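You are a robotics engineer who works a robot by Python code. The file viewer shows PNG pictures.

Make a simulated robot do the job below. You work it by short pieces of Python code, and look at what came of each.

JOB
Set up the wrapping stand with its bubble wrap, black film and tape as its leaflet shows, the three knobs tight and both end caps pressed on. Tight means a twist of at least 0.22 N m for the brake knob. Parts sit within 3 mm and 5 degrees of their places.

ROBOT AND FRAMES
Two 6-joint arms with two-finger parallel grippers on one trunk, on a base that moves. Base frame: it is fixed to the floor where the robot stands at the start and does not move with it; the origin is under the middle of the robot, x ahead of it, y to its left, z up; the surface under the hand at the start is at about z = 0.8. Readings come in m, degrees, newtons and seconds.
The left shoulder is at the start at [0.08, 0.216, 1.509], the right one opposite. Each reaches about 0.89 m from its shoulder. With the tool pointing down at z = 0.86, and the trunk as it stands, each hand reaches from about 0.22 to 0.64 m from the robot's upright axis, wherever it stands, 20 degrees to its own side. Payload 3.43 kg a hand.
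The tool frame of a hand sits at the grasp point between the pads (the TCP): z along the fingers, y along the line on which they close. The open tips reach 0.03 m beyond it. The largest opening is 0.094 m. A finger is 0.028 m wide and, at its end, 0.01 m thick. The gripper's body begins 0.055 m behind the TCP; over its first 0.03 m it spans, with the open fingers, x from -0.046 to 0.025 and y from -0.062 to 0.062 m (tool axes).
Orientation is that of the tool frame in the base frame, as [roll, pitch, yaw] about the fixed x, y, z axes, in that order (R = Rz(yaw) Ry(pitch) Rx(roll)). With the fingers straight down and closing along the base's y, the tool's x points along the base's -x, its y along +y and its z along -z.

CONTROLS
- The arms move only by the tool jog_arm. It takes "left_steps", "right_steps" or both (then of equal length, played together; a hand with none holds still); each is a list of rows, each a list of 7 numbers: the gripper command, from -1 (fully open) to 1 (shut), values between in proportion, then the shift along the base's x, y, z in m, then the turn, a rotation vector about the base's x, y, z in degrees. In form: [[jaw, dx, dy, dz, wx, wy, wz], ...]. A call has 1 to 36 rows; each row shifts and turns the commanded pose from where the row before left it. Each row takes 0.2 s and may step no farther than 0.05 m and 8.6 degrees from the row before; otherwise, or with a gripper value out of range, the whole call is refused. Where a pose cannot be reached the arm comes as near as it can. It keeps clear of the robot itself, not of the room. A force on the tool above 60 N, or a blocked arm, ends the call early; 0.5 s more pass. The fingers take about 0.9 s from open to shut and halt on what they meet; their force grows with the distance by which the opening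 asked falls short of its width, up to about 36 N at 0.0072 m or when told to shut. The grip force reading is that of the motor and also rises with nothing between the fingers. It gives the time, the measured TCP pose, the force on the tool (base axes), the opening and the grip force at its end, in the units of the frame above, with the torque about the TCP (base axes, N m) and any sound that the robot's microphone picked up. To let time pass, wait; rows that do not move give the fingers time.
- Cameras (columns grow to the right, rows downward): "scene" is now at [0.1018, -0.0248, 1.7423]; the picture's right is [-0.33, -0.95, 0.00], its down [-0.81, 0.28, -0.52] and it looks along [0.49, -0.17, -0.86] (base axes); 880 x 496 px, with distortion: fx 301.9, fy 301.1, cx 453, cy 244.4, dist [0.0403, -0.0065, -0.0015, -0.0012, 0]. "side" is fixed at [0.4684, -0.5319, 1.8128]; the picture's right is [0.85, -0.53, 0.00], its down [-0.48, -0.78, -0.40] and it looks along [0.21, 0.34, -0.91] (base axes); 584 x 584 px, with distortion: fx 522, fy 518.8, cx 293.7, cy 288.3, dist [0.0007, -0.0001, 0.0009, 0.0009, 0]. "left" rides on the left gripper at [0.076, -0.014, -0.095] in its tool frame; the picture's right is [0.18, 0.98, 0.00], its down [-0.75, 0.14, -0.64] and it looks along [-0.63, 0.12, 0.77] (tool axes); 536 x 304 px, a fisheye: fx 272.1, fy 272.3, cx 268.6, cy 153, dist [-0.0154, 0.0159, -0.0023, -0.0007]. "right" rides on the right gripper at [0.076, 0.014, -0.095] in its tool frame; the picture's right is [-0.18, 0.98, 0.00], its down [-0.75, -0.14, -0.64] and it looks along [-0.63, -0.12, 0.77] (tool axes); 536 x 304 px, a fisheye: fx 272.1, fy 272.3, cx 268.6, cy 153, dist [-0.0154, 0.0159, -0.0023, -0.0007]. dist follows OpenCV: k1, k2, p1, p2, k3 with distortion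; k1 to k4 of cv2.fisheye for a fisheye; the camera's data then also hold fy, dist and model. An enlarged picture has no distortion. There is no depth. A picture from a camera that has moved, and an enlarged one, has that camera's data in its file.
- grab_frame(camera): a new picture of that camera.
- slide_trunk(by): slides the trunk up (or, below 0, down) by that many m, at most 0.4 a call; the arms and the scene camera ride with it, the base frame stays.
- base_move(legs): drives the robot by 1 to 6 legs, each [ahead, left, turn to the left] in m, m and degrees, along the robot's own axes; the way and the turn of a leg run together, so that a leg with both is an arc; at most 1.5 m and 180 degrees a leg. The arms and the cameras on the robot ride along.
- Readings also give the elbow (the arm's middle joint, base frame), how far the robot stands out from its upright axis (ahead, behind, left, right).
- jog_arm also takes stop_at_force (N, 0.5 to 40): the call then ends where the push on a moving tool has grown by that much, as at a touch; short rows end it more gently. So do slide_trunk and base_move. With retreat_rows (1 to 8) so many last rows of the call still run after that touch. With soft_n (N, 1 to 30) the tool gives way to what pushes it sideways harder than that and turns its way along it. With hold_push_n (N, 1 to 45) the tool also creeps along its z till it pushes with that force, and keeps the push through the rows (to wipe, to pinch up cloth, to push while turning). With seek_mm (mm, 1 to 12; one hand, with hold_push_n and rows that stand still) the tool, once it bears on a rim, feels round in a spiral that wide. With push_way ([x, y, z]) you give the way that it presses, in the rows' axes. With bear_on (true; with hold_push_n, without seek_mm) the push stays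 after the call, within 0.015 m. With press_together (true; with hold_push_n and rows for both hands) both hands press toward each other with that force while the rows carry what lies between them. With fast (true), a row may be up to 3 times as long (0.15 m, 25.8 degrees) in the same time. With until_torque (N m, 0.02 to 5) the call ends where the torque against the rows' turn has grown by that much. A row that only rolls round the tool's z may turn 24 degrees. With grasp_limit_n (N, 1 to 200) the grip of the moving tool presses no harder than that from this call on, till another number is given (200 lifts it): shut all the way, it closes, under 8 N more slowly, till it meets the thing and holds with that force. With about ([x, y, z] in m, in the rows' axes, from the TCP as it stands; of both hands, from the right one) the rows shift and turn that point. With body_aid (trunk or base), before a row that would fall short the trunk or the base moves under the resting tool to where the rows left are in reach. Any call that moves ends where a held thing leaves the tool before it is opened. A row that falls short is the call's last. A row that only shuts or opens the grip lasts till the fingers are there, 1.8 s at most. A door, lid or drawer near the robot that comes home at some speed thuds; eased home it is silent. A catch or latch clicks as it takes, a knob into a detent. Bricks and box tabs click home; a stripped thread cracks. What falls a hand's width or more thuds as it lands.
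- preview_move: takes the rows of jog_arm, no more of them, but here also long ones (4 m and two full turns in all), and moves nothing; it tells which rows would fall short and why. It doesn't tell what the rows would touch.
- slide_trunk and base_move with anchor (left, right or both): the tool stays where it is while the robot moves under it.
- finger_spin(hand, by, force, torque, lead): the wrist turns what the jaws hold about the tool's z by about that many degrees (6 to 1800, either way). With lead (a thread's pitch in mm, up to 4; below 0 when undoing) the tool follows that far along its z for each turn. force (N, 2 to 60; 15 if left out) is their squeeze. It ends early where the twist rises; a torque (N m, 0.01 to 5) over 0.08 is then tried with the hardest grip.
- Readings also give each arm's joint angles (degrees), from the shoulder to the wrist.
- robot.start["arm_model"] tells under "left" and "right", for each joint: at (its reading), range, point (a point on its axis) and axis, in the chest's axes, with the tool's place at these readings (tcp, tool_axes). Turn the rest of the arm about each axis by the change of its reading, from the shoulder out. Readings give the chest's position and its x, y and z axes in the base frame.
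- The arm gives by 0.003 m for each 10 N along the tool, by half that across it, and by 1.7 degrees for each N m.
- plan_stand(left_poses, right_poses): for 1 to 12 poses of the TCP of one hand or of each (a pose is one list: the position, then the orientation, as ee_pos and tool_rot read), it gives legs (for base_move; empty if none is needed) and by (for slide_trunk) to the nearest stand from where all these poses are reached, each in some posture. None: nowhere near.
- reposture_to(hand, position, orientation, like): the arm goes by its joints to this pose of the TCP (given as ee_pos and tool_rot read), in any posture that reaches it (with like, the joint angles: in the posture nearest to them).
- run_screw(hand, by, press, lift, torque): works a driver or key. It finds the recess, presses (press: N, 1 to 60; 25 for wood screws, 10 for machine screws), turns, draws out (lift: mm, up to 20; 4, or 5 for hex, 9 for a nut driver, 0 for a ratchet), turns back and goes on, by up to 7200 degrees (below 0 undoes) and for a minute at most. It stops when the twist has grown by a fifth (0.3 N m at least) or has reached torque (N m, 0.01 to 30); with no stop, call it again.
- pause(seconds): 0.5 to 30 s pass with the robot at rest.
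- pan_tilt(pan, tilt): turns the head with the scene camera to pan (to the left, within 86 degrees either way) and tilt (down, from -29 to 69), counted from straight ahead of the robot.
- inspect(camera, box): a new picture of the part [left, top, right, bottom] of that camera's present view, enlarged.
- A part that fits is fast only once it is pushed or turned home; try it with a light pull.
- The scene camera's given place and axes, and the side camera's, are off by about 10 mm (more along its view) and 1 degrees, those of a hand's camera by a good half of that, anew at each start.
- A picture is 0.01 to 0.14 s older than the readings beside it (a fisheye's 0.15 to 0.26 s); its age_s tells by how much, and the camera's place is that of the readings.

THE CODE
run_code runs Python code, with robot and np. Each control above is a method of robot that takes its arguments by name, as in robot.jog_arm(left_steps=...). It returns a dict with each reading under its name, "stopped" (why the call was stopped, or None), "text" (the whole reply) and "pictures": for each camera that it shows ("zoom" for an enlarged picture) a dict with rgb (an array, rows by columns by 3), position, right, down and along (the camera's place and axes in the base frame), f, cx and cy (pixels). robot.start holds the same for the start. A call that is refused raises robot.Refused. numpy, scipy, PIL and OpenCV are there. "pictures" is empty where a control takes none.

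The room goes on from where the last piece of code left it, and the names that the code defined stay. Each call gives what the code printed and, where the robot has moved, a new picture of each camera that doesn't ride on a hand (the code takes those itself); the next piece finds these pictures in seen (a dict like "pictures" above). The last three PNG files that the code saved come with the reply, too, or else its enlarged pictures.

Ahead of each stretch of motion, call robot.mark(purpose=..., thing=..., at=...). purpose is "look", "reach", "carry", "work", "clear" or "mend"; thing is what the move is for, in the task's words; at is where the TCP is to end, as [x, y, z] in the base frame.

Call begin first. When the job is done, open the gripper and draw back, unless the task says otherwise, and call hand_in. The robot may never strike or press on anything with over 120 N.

Request:
begin()

```text
The code runs in /workdir/runs/start0.
time_s: 0.0
left_ee_pos: [0.5305, 0.022, 1.0873]
left_tool_rot: [179.9, 0.0, -180.0]
left_ft_force: [0.9, 0.2, 1.2]
left_ft_torque: [0.0, -0.01, -0.01]
left_grip_width: 0.0939
left_finger_force: 0.1
left_joint angles: [-23.3, 24.9, 0.0, 89.2, 0.0, -114.1, 23.3]
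left_elbow: [0.2518, 0.1421, 1.1947]
right_ee_pos: [0.4467, -0.3545, 1.0229]
right_tool_rot: [-180.0, -0.1, -180.0]
right_ft_force: [0.2, -0.3, -0.2]
right_ft_torque: [0.03, -0.02, 0.0]
right_grip_width: 0.0939
right_finger_force: 0.0
right_joint angles: [20.7, 6.9, 0.0, 103.2, 0.0, -110.1, -20.8]
right_elbow: [0.1538, -0.2429, 1.154]
trunk travel left (down, up): [-0.84, 0.0]
robot x, y, heading: [0.0023, 0.0016, -0.1]
stands out: [0.583, 0.332, 0.307, 0.416]
chest position: [0.0015, 0.0008, 1.5087]
chest axes: [[1.0, 0.0, -0.0002], [0.0, 1.0, 0.0001], [0.0002, -0.0001, 1.0]]
head pan, tilt: [-19.0, 59.0]
at 0 s; pictures: scene, side
```

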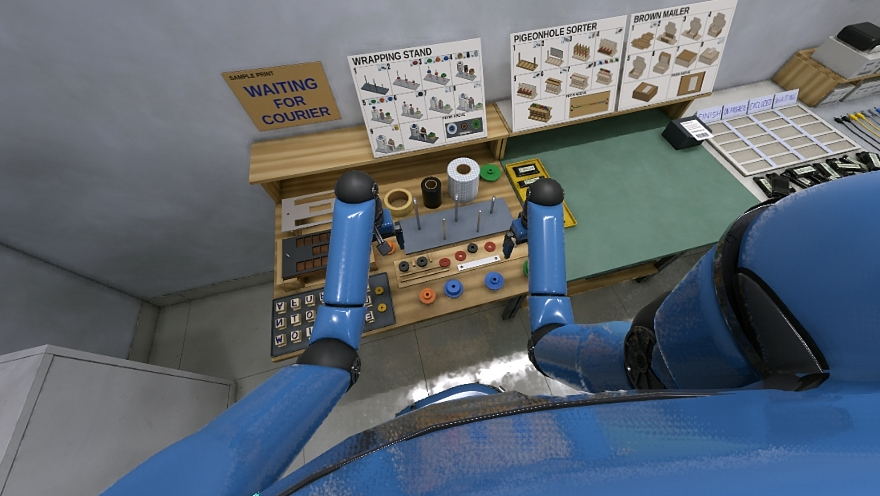

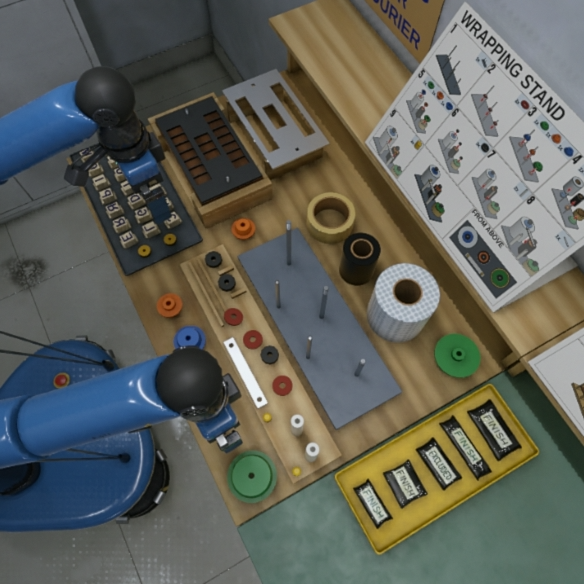

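```python
from PIL import Image
import cv2, os
print(os.getcwd())
print(robot.start.keys())
r=robot.inspect(camera="scene", box=[340,30,500,165])
z=r['pictures']['zoom']; print(z['rgb'].shape, {k:v for k,v in z.items() if k!='rgb'})
Image.fromarray(z['rgb']).save('leaf.png')
r=robot.inspect(camera="side", box=[360,0,584,320])
z=r['pictures']['zoom']; print(z['rgb'].shape)
Image.fromarray(z['rgb']).save('leaf2.png')
```

```text
/workdir/runs/start0
dict_keys(['stopped', 'text', 'time_s', 'left_ee_pos', 'left_tool_rot', 'left_ft_force', 'left_ft_torque', 'left_grip_width', 'left_finger_force', 'left_joint angles', 'left_elbow', 'right_ee_pos', 'right_tool_rot', 'right_ft_force', 'right_ft_torque', 'right_grip_width', 'right_finger_force', 'right_joint angles', 'right_elbow', 'trunk travel left (down, up)', 'robot x, y, heading', 'stands out', 'chest position', 'chest axes', 'head pan, tilt', 'pictures', 'arm_model'])
(497, 880, 3) {'position': array([ 0.1018, -0.0248,  1.7423]), 'right': array([-0.326 , -0.9454,  0.    ]), 'down': array([-0.8103,  0.2795, -0.5152]), 'along': array([ 0.487 , -0.168 , -0.8571]), 'f': 1140.8, 'cx': 562.7, 'cy': 795.0, 'age_s': 0.078}
(584, 584, 3)
at 0 s; pictures: leaf.png, leaf2.png
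```

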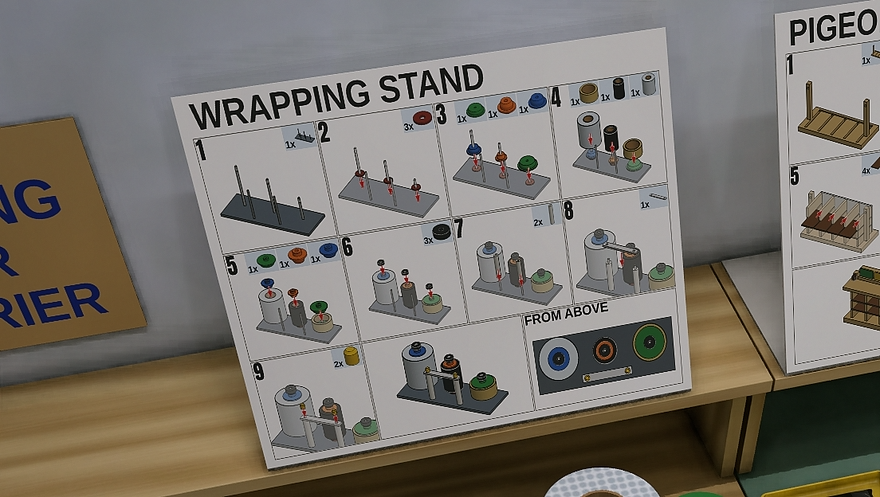

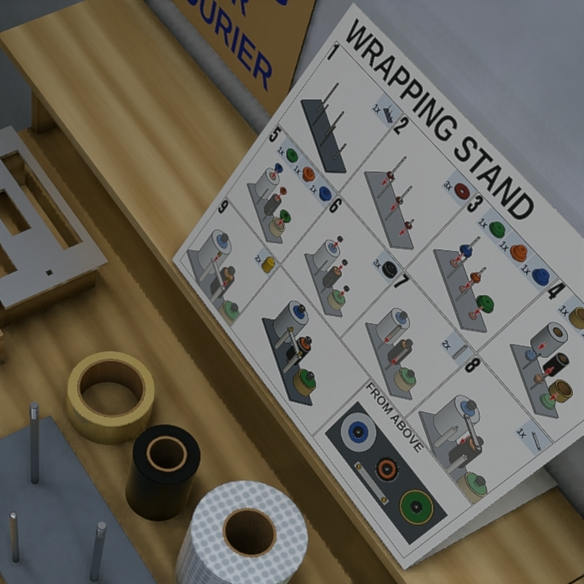

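```python
def zoom(cam,box,name=None,scale=1):
    r=robot.inspect(camera=cam, box=box)
    z=r['pictures']['zoom']
    if name:
        im=Image.fromarray(z['rgb'])
        if scale!=1: im=im.resize((int(im.width*scale),int(im.height*scale)),Image.LANCZOS)
        im.save(name)
    return z
zoom('scene',[350,55,425,110],'a.png',1.5)
zoom('scene',[415,48,490,105],'b.png',1.5)
zoom('scene',[358,90,433,160],'c.png',1.5)
```

```text
at 0 s; pictures: a.png, b.png, c.png
```

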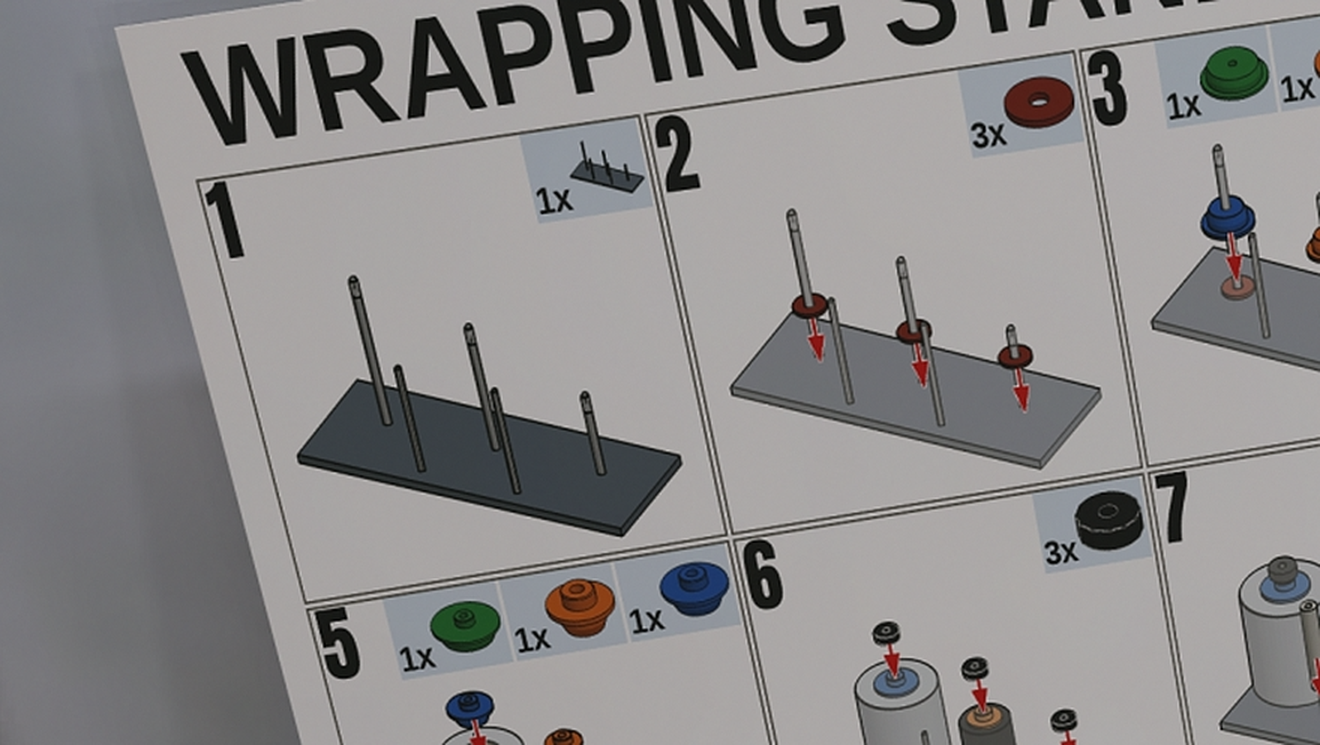

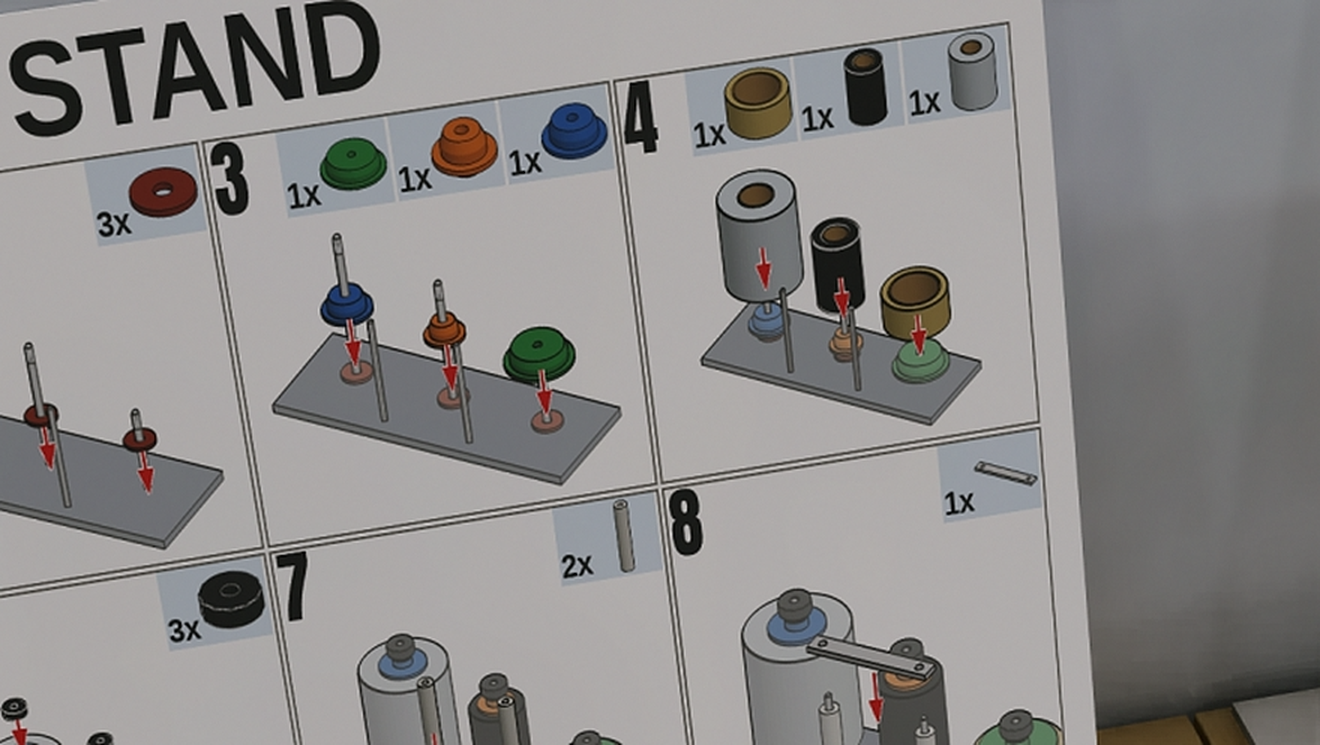

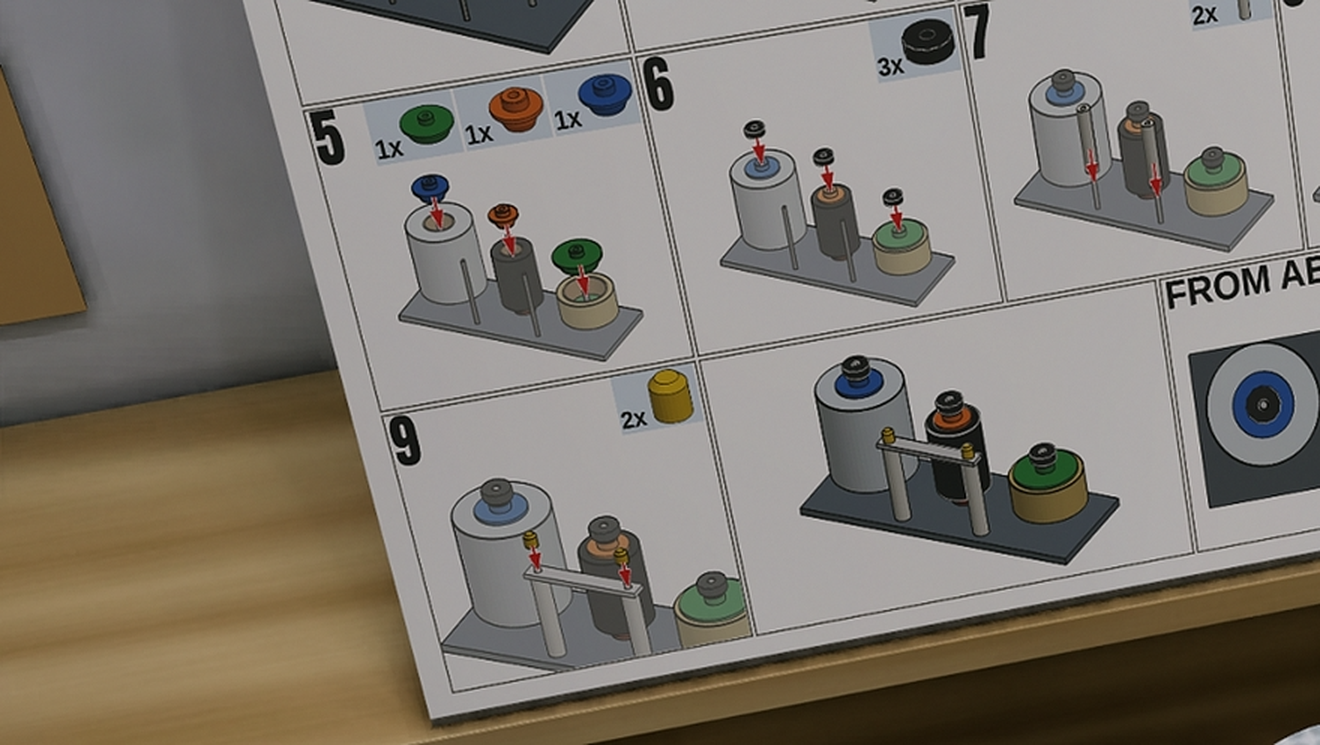

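```python
zoom('scene',[420,80,490,145],'a.png',1.5)
zoom('side',[400,30,520,150],'b.png',2)
zoom('side',[470,100,584,220],'c.png',2)
```

```text
at 0 s; pictures: a.png, b.png, c.png
```

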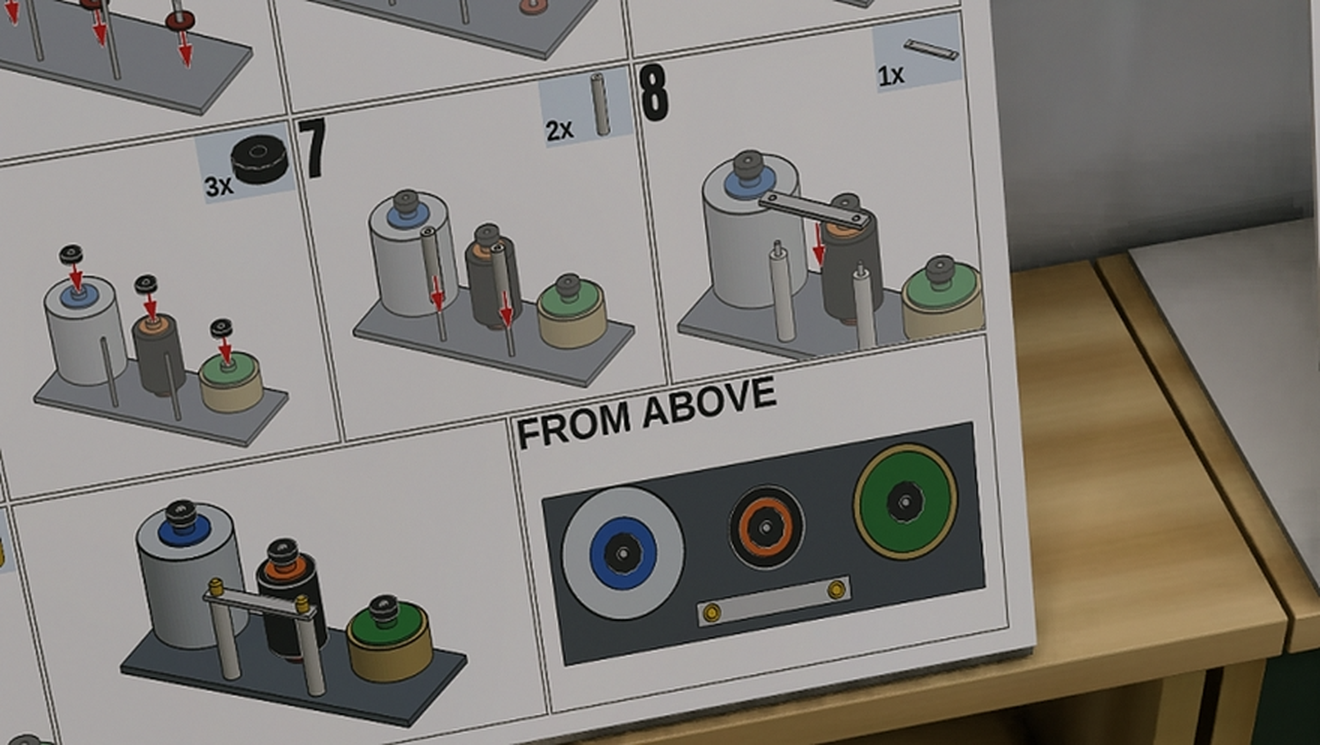

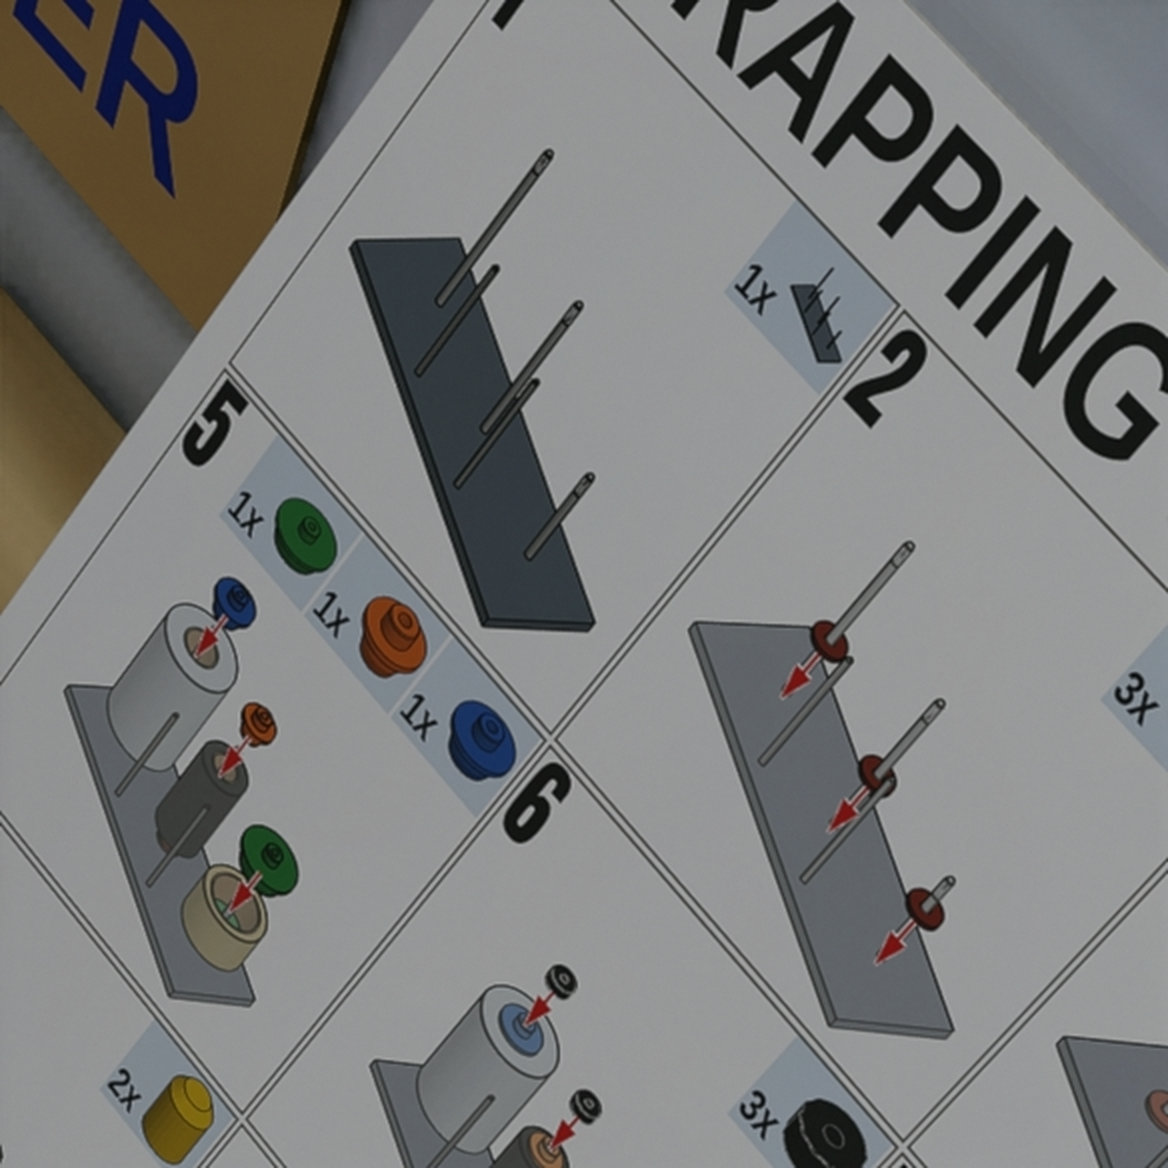

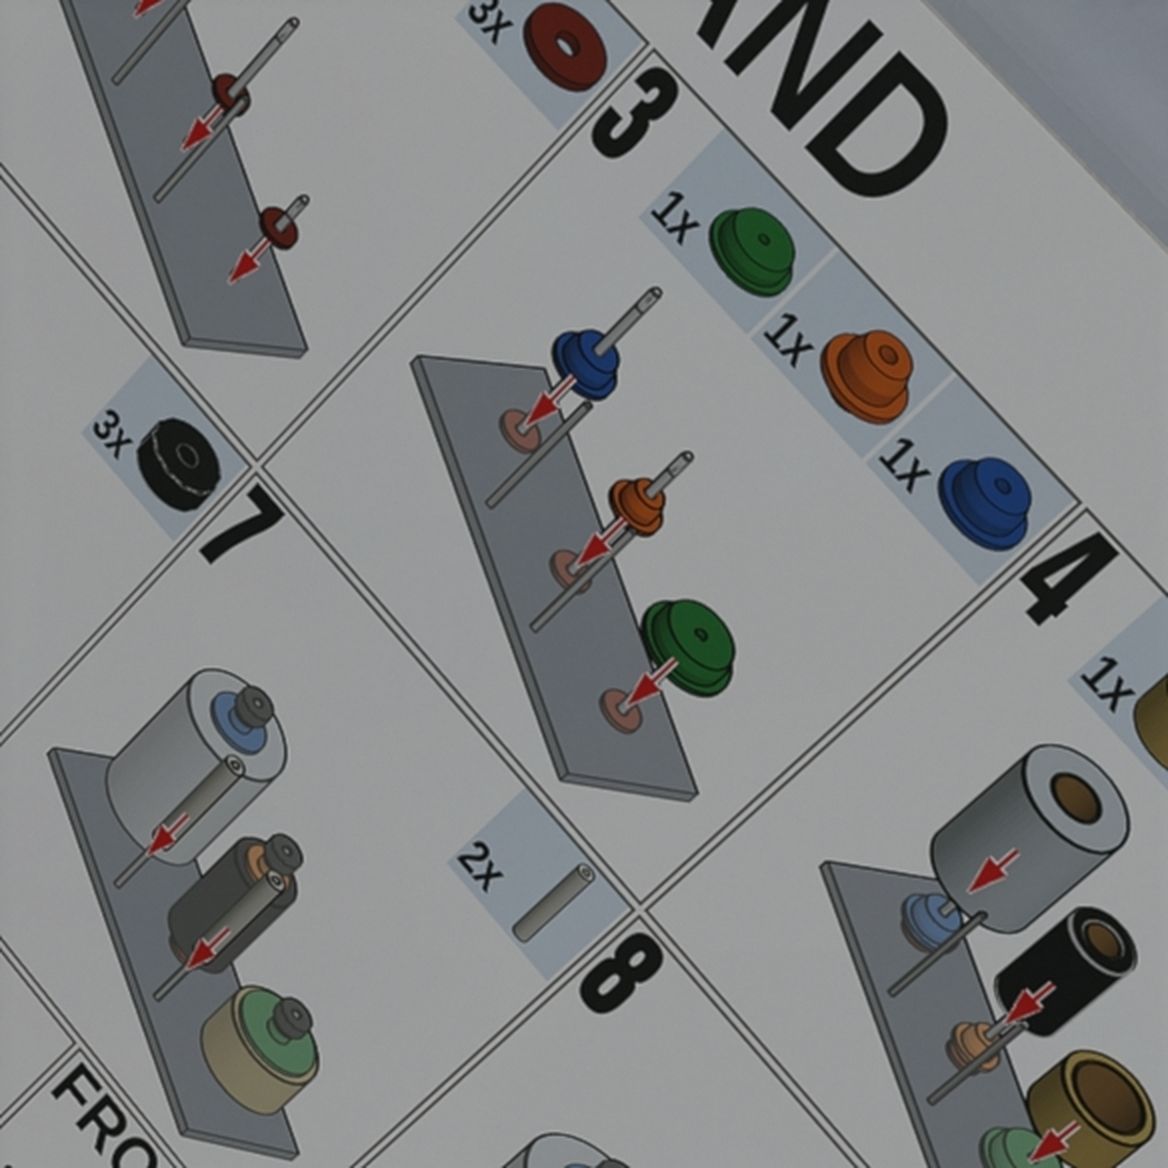

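```python
zoom('side',[140,190,320,370],'a.png',2)
zoom('side',[190,330,370,510],'b.png',2)
zoom('side',[290,185,490,385],'c.png',2)
```

```text
at 0 s; pictures: a.png, b.png, c.png
```

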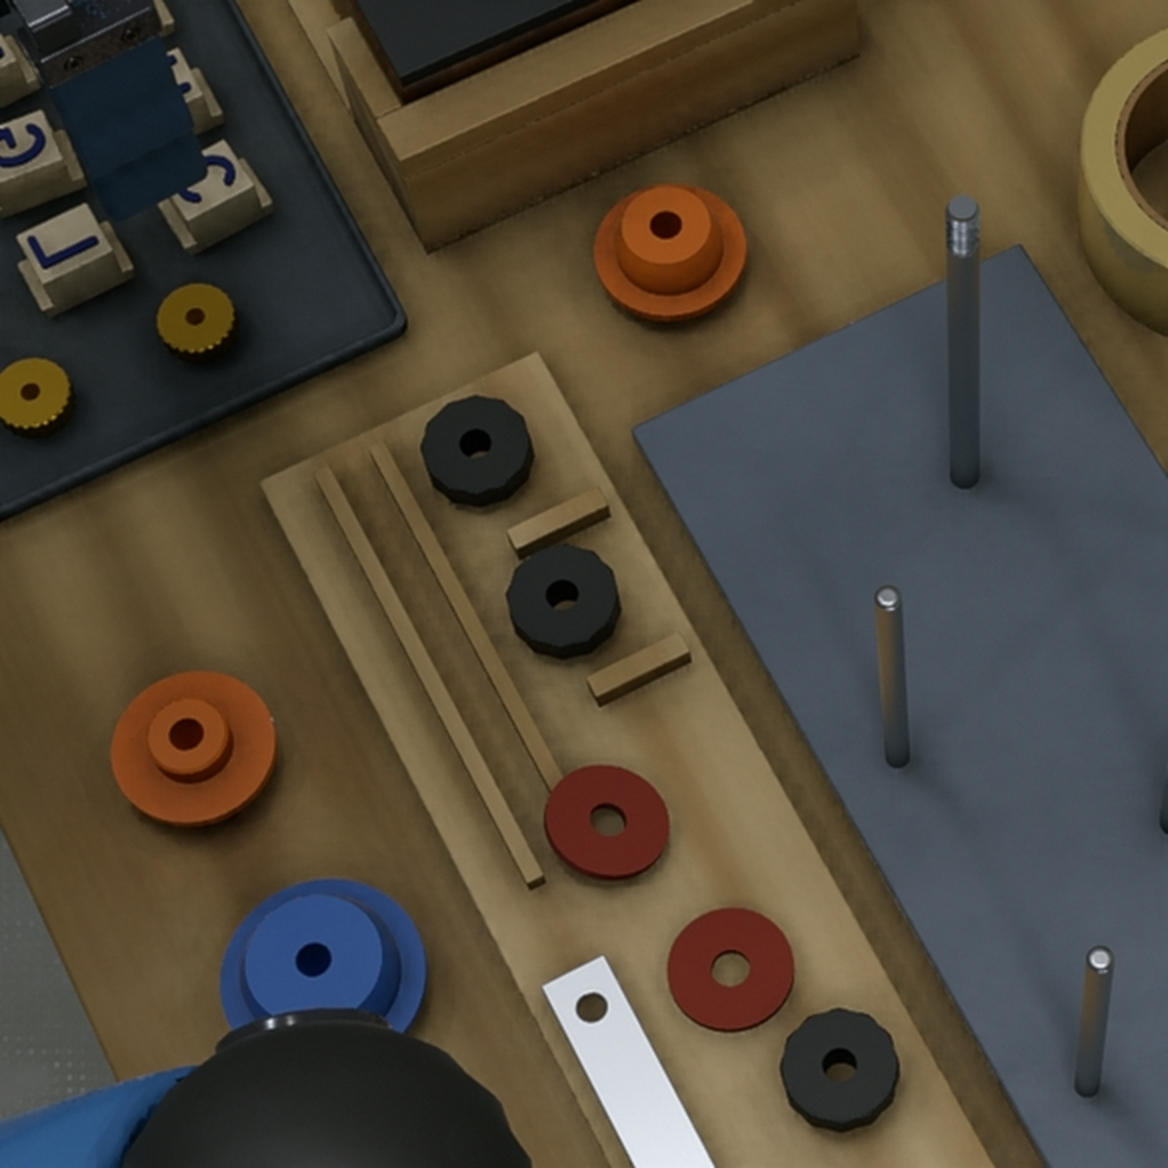

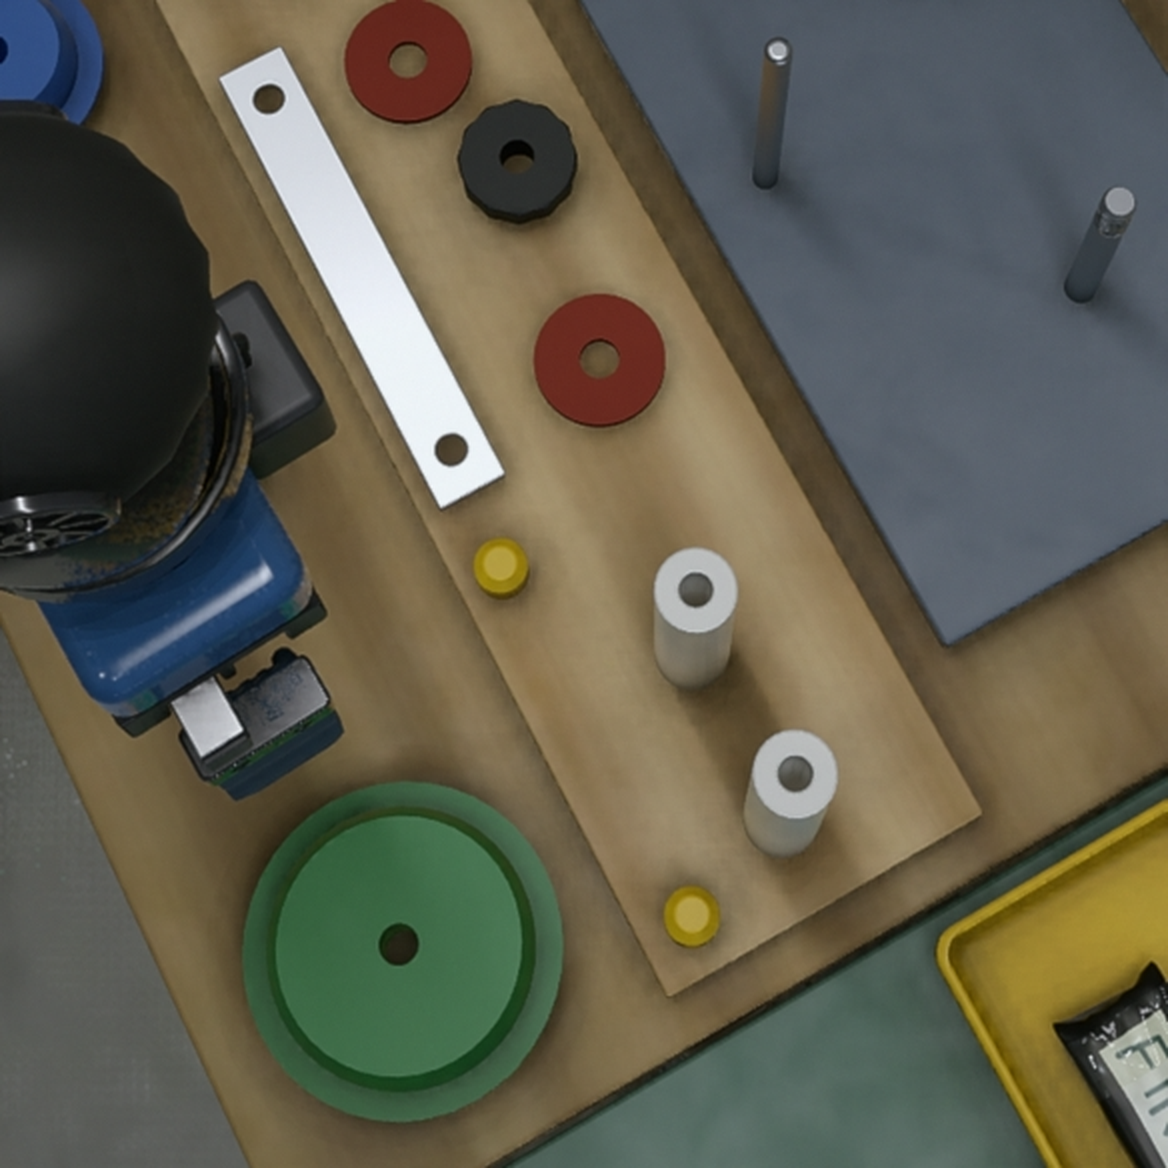

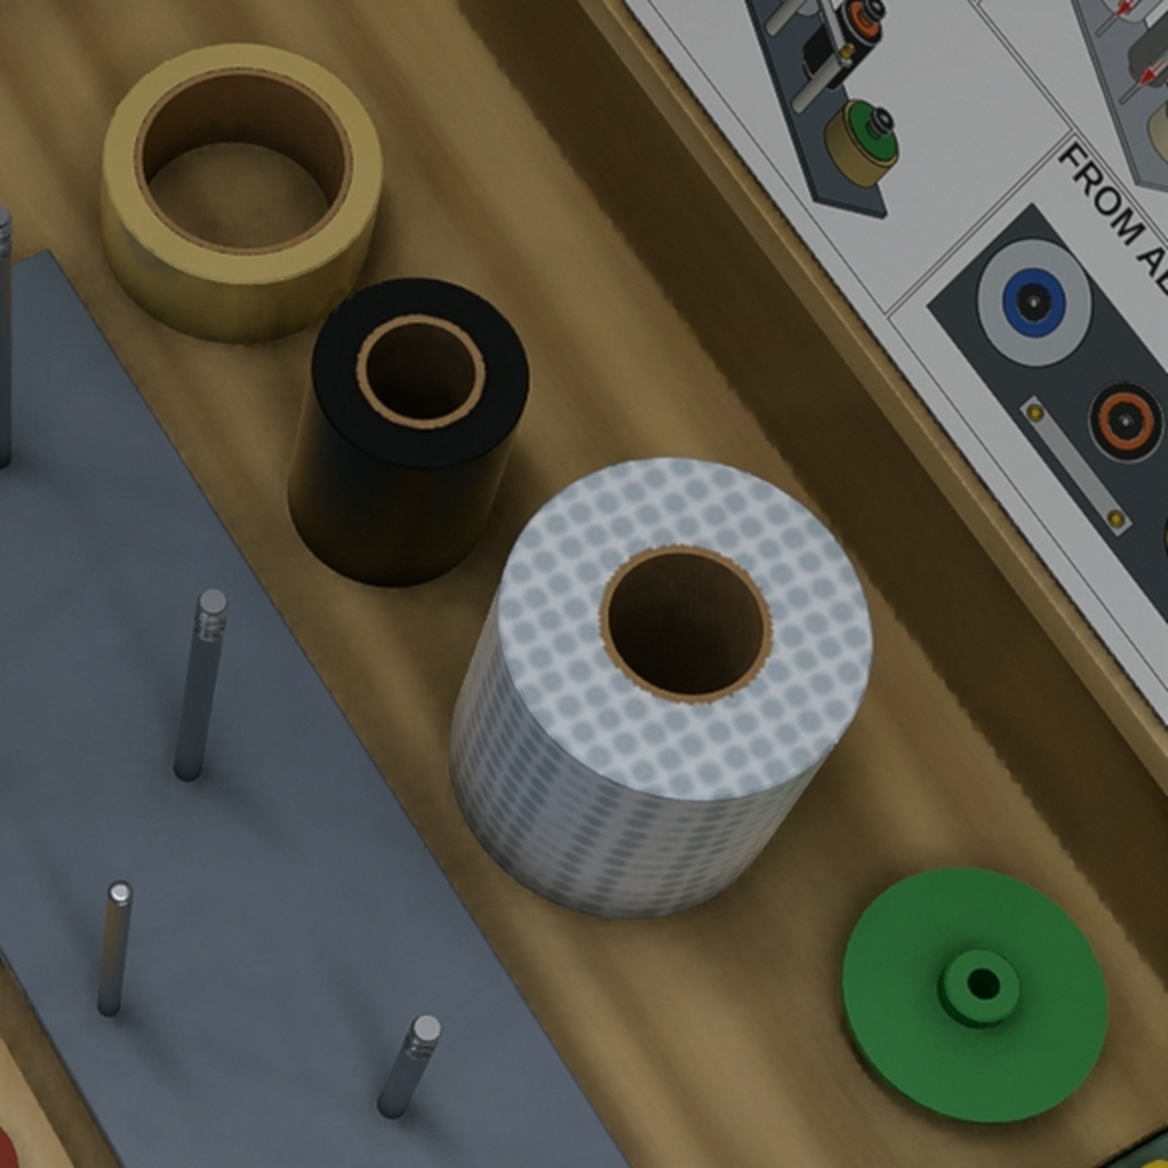

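```python
zoom('scene',[375,225,535,315],'a.png',1.7)
zoom('scene',[375,150,535,250],'b.png',1.7)
L=robot.grab_frame(camera='left')['pictures']['left']; R=robot.grab_frame(camera='right')['pictures']['right']
Image.fromarray(np.vstack([L['rgb'],R['rgb']])).resize((1072,1216),Image.LANCZOS).save('c.png')
print({k:v for k,v in L.items() if k!='rgb'})
print({k:v for k,v in R.items() if k!='rgb'})
print({c:{k:v for k,v in p.items() if k!='rgb'} for c,p in robot.start['pictures'].items()})
print(robot.start['arm_model'])
```

```text
{'position': array([0.4554, 0.0094, 1.1815]), 'right': array([-1.850e-01,  9.827e-01, -9.000e-04]), 'down': array([0.7533, 0.1424, 0.6421]), 'along': array([ 0.6311,  0.1182, -0.7666]), 'f': 272.1, 'cx': 268.6, 'cy': 153.0, 'fy': 272.3, 'dist': array([-0.0154,  0.0159, -0.0023, -0.0007]), 'model': 'fisheye', 'age_s': 0.23}
{'position': array([ 0.3695, -0.339 ,  1.1165]), 'right': array([0.1825, 0.9832, 0.    ]), 'down': array([ 0.7523, -0.1397,  0.6439]), 'along': array([ 0.6331, -0.1175, -0.7651]), 'f': 272.1, 'cx': 268.6, 'cy': 153.0, 'fy': 272.3, 'dist': array([-0.0154,  0.0159, -0.0023, -0.0007]), 'model': 'fisheye', 'age_s': 0.22}
{'scene': {'position': array([ 0.1018, -0.0248,  1.7423]), 'right': array([-0.326 , -0.9454,  0.    ]), 'down': array([-0.8103,  0.2795, -0.5152]), 'along': array([ 0.487 , -0.168 , -0.8571]), 'f': 301.9, 'cx': 453.0, 'cy': 244.4, 'fy': 301.1, 'dist': array([ 0.0403, -0.0065, -0.0015, -0.0012,  0.    ]), 'model': 'radial', 'age_s': 0.078}, 'right': {'position': array([ 0.3695, -0.339 ,  1.1165]), 'right': array([0.1825, 0.9832, 0.    ]), 'down': array([ 0.7523, -0.1397,  0.6439]), 'along': array([ 0.6331, -0.1175, -0.7651]), 'f': 272.1, 'cx': 268.6, 'cy': 153.0, 'fy': 272.3, 'dist': array([-0.0154,  0.0159, -0.0023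, -0.0007]), 'model': 'fisheye', 'age_s': 0.22}, 'left': {'position': array([0.4554, 0.0094, 1.1815]), 'right': array([-1.850e-01,  9.827e-01, -9.000e-04]), 'down': array([0.7533, 0.1424, 0.6421]), 'along': array([ 0.6311,  0.1182, -0.7666]), 'f': 272.1, 'cx': 268.6, 'cy': 153.0, 'fy': 272.3, 'dist': array([-0.0154,  0.0159, -0.0023, -0.0007]), 'model': 'fisheye', 'age_s': 0.23}, 'side': {'position': array([ 0.4684, -0.5319,  1.8128]), 'right': array([ 0.8494, -0.5278,  0.    ]), 'down': array([-0.4828, -0.777 , -0.4041]), 'along': array([ 0.2133,  0.3432, -0.9147]), 'f': 522.0, 'cx': 293.7, 'cy': 288.3, 'fy': 518.8, 'dist': array([ 0.0007, -0.0001,  0.0009,  0.0009,  0.    ]), 'model': 'radial', 'age_s': 0.095}}
{'left': {'at': [-23.26, 24.9, 0.0, 89.24, 0.0, -114.13, 23.26], 'range': [[-107.0, 107.0], [-66.0, 124.0], [0.0, 0.0], [2.0, 147.0], [-164.0, 164.0], [-115.0, 115.0], [-172.0, 172.0]], 'point': [[0.0796, 0.2157, 0.1021], [0.0797, 0.2157, 0.0002], [0.1217, 0.1977, -0.0984], [0.2507, 0.1422, -0.3129], [0.3498, 0.0996, -0.3051], [0.5309, 0.0218, -0.2168], [0.5309, 0.0218, -0.2868]], 'axis': [[-0.0002, 0.0001, 1.0], [-0.3949, -0.9187, 0.0], [0.0, 0.0, 0.0], [-0.3949, -0.9187, 0.0], [-0.8383, 0.3604, -0.4091], [-0.3949, -0.9187, -0.0001], [-0.0003, 0.0001, 1.0]], 'slides': [False, False, False, False, False, False, False], 'tcp': [0.5309, 0.0218, -0.4218], 'tool_axes': [[-1.0, 0.0001, -0.0003], [0.0001, 1.0, -0.0001], [0.0003, -0.0001, -1.0]]}, 'right': {'at': [20.71, 6.94, 0.0, 103.19, -0.03, -110.11, -20.77], 'range': [[-107.0, 107.0], [-66.0, 124.0], [0.0, 0.0], [2.0, 147.0], [-164.0, 164.0], [-115.0, 115.0], [-172.0, 172.0]], 'point': [[0.0796, -0.2155, 0.1021], [0.0797, -0.2155, 0.0002], [0.092, -0.2202, -0.1077], [0.1551, -0.244, -0.3551], [0.2562, -0.2823, -0.3548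], [0.4459, -0.354, -0.2805], [0.4459, -0.354, -0.3505]], 'axis': [[0.0002, -0.0001, -1.0], [-0.3536, -0.9354, 0.0], [0.0, 0.0, 0.0], [-0.3536, -0.9354, 0.0], [0.8782, -0.332, 0.3443], [-0.3538, -0.9353, 0.0005], [0.0003, -0.0007, -1.0]], 'slides': [False, False, False, False, False, False, False], 'tcp': [0.4459, -0.3541, -0.4855], 'tool_axes': [[-1.0, -0.0009, -0.0003], [-0.0009, 1.0, -0.0007], [0.0003, -0.0007, -1.0]]}}
at 0 s; pictures: a.png, b.png, c.png
```

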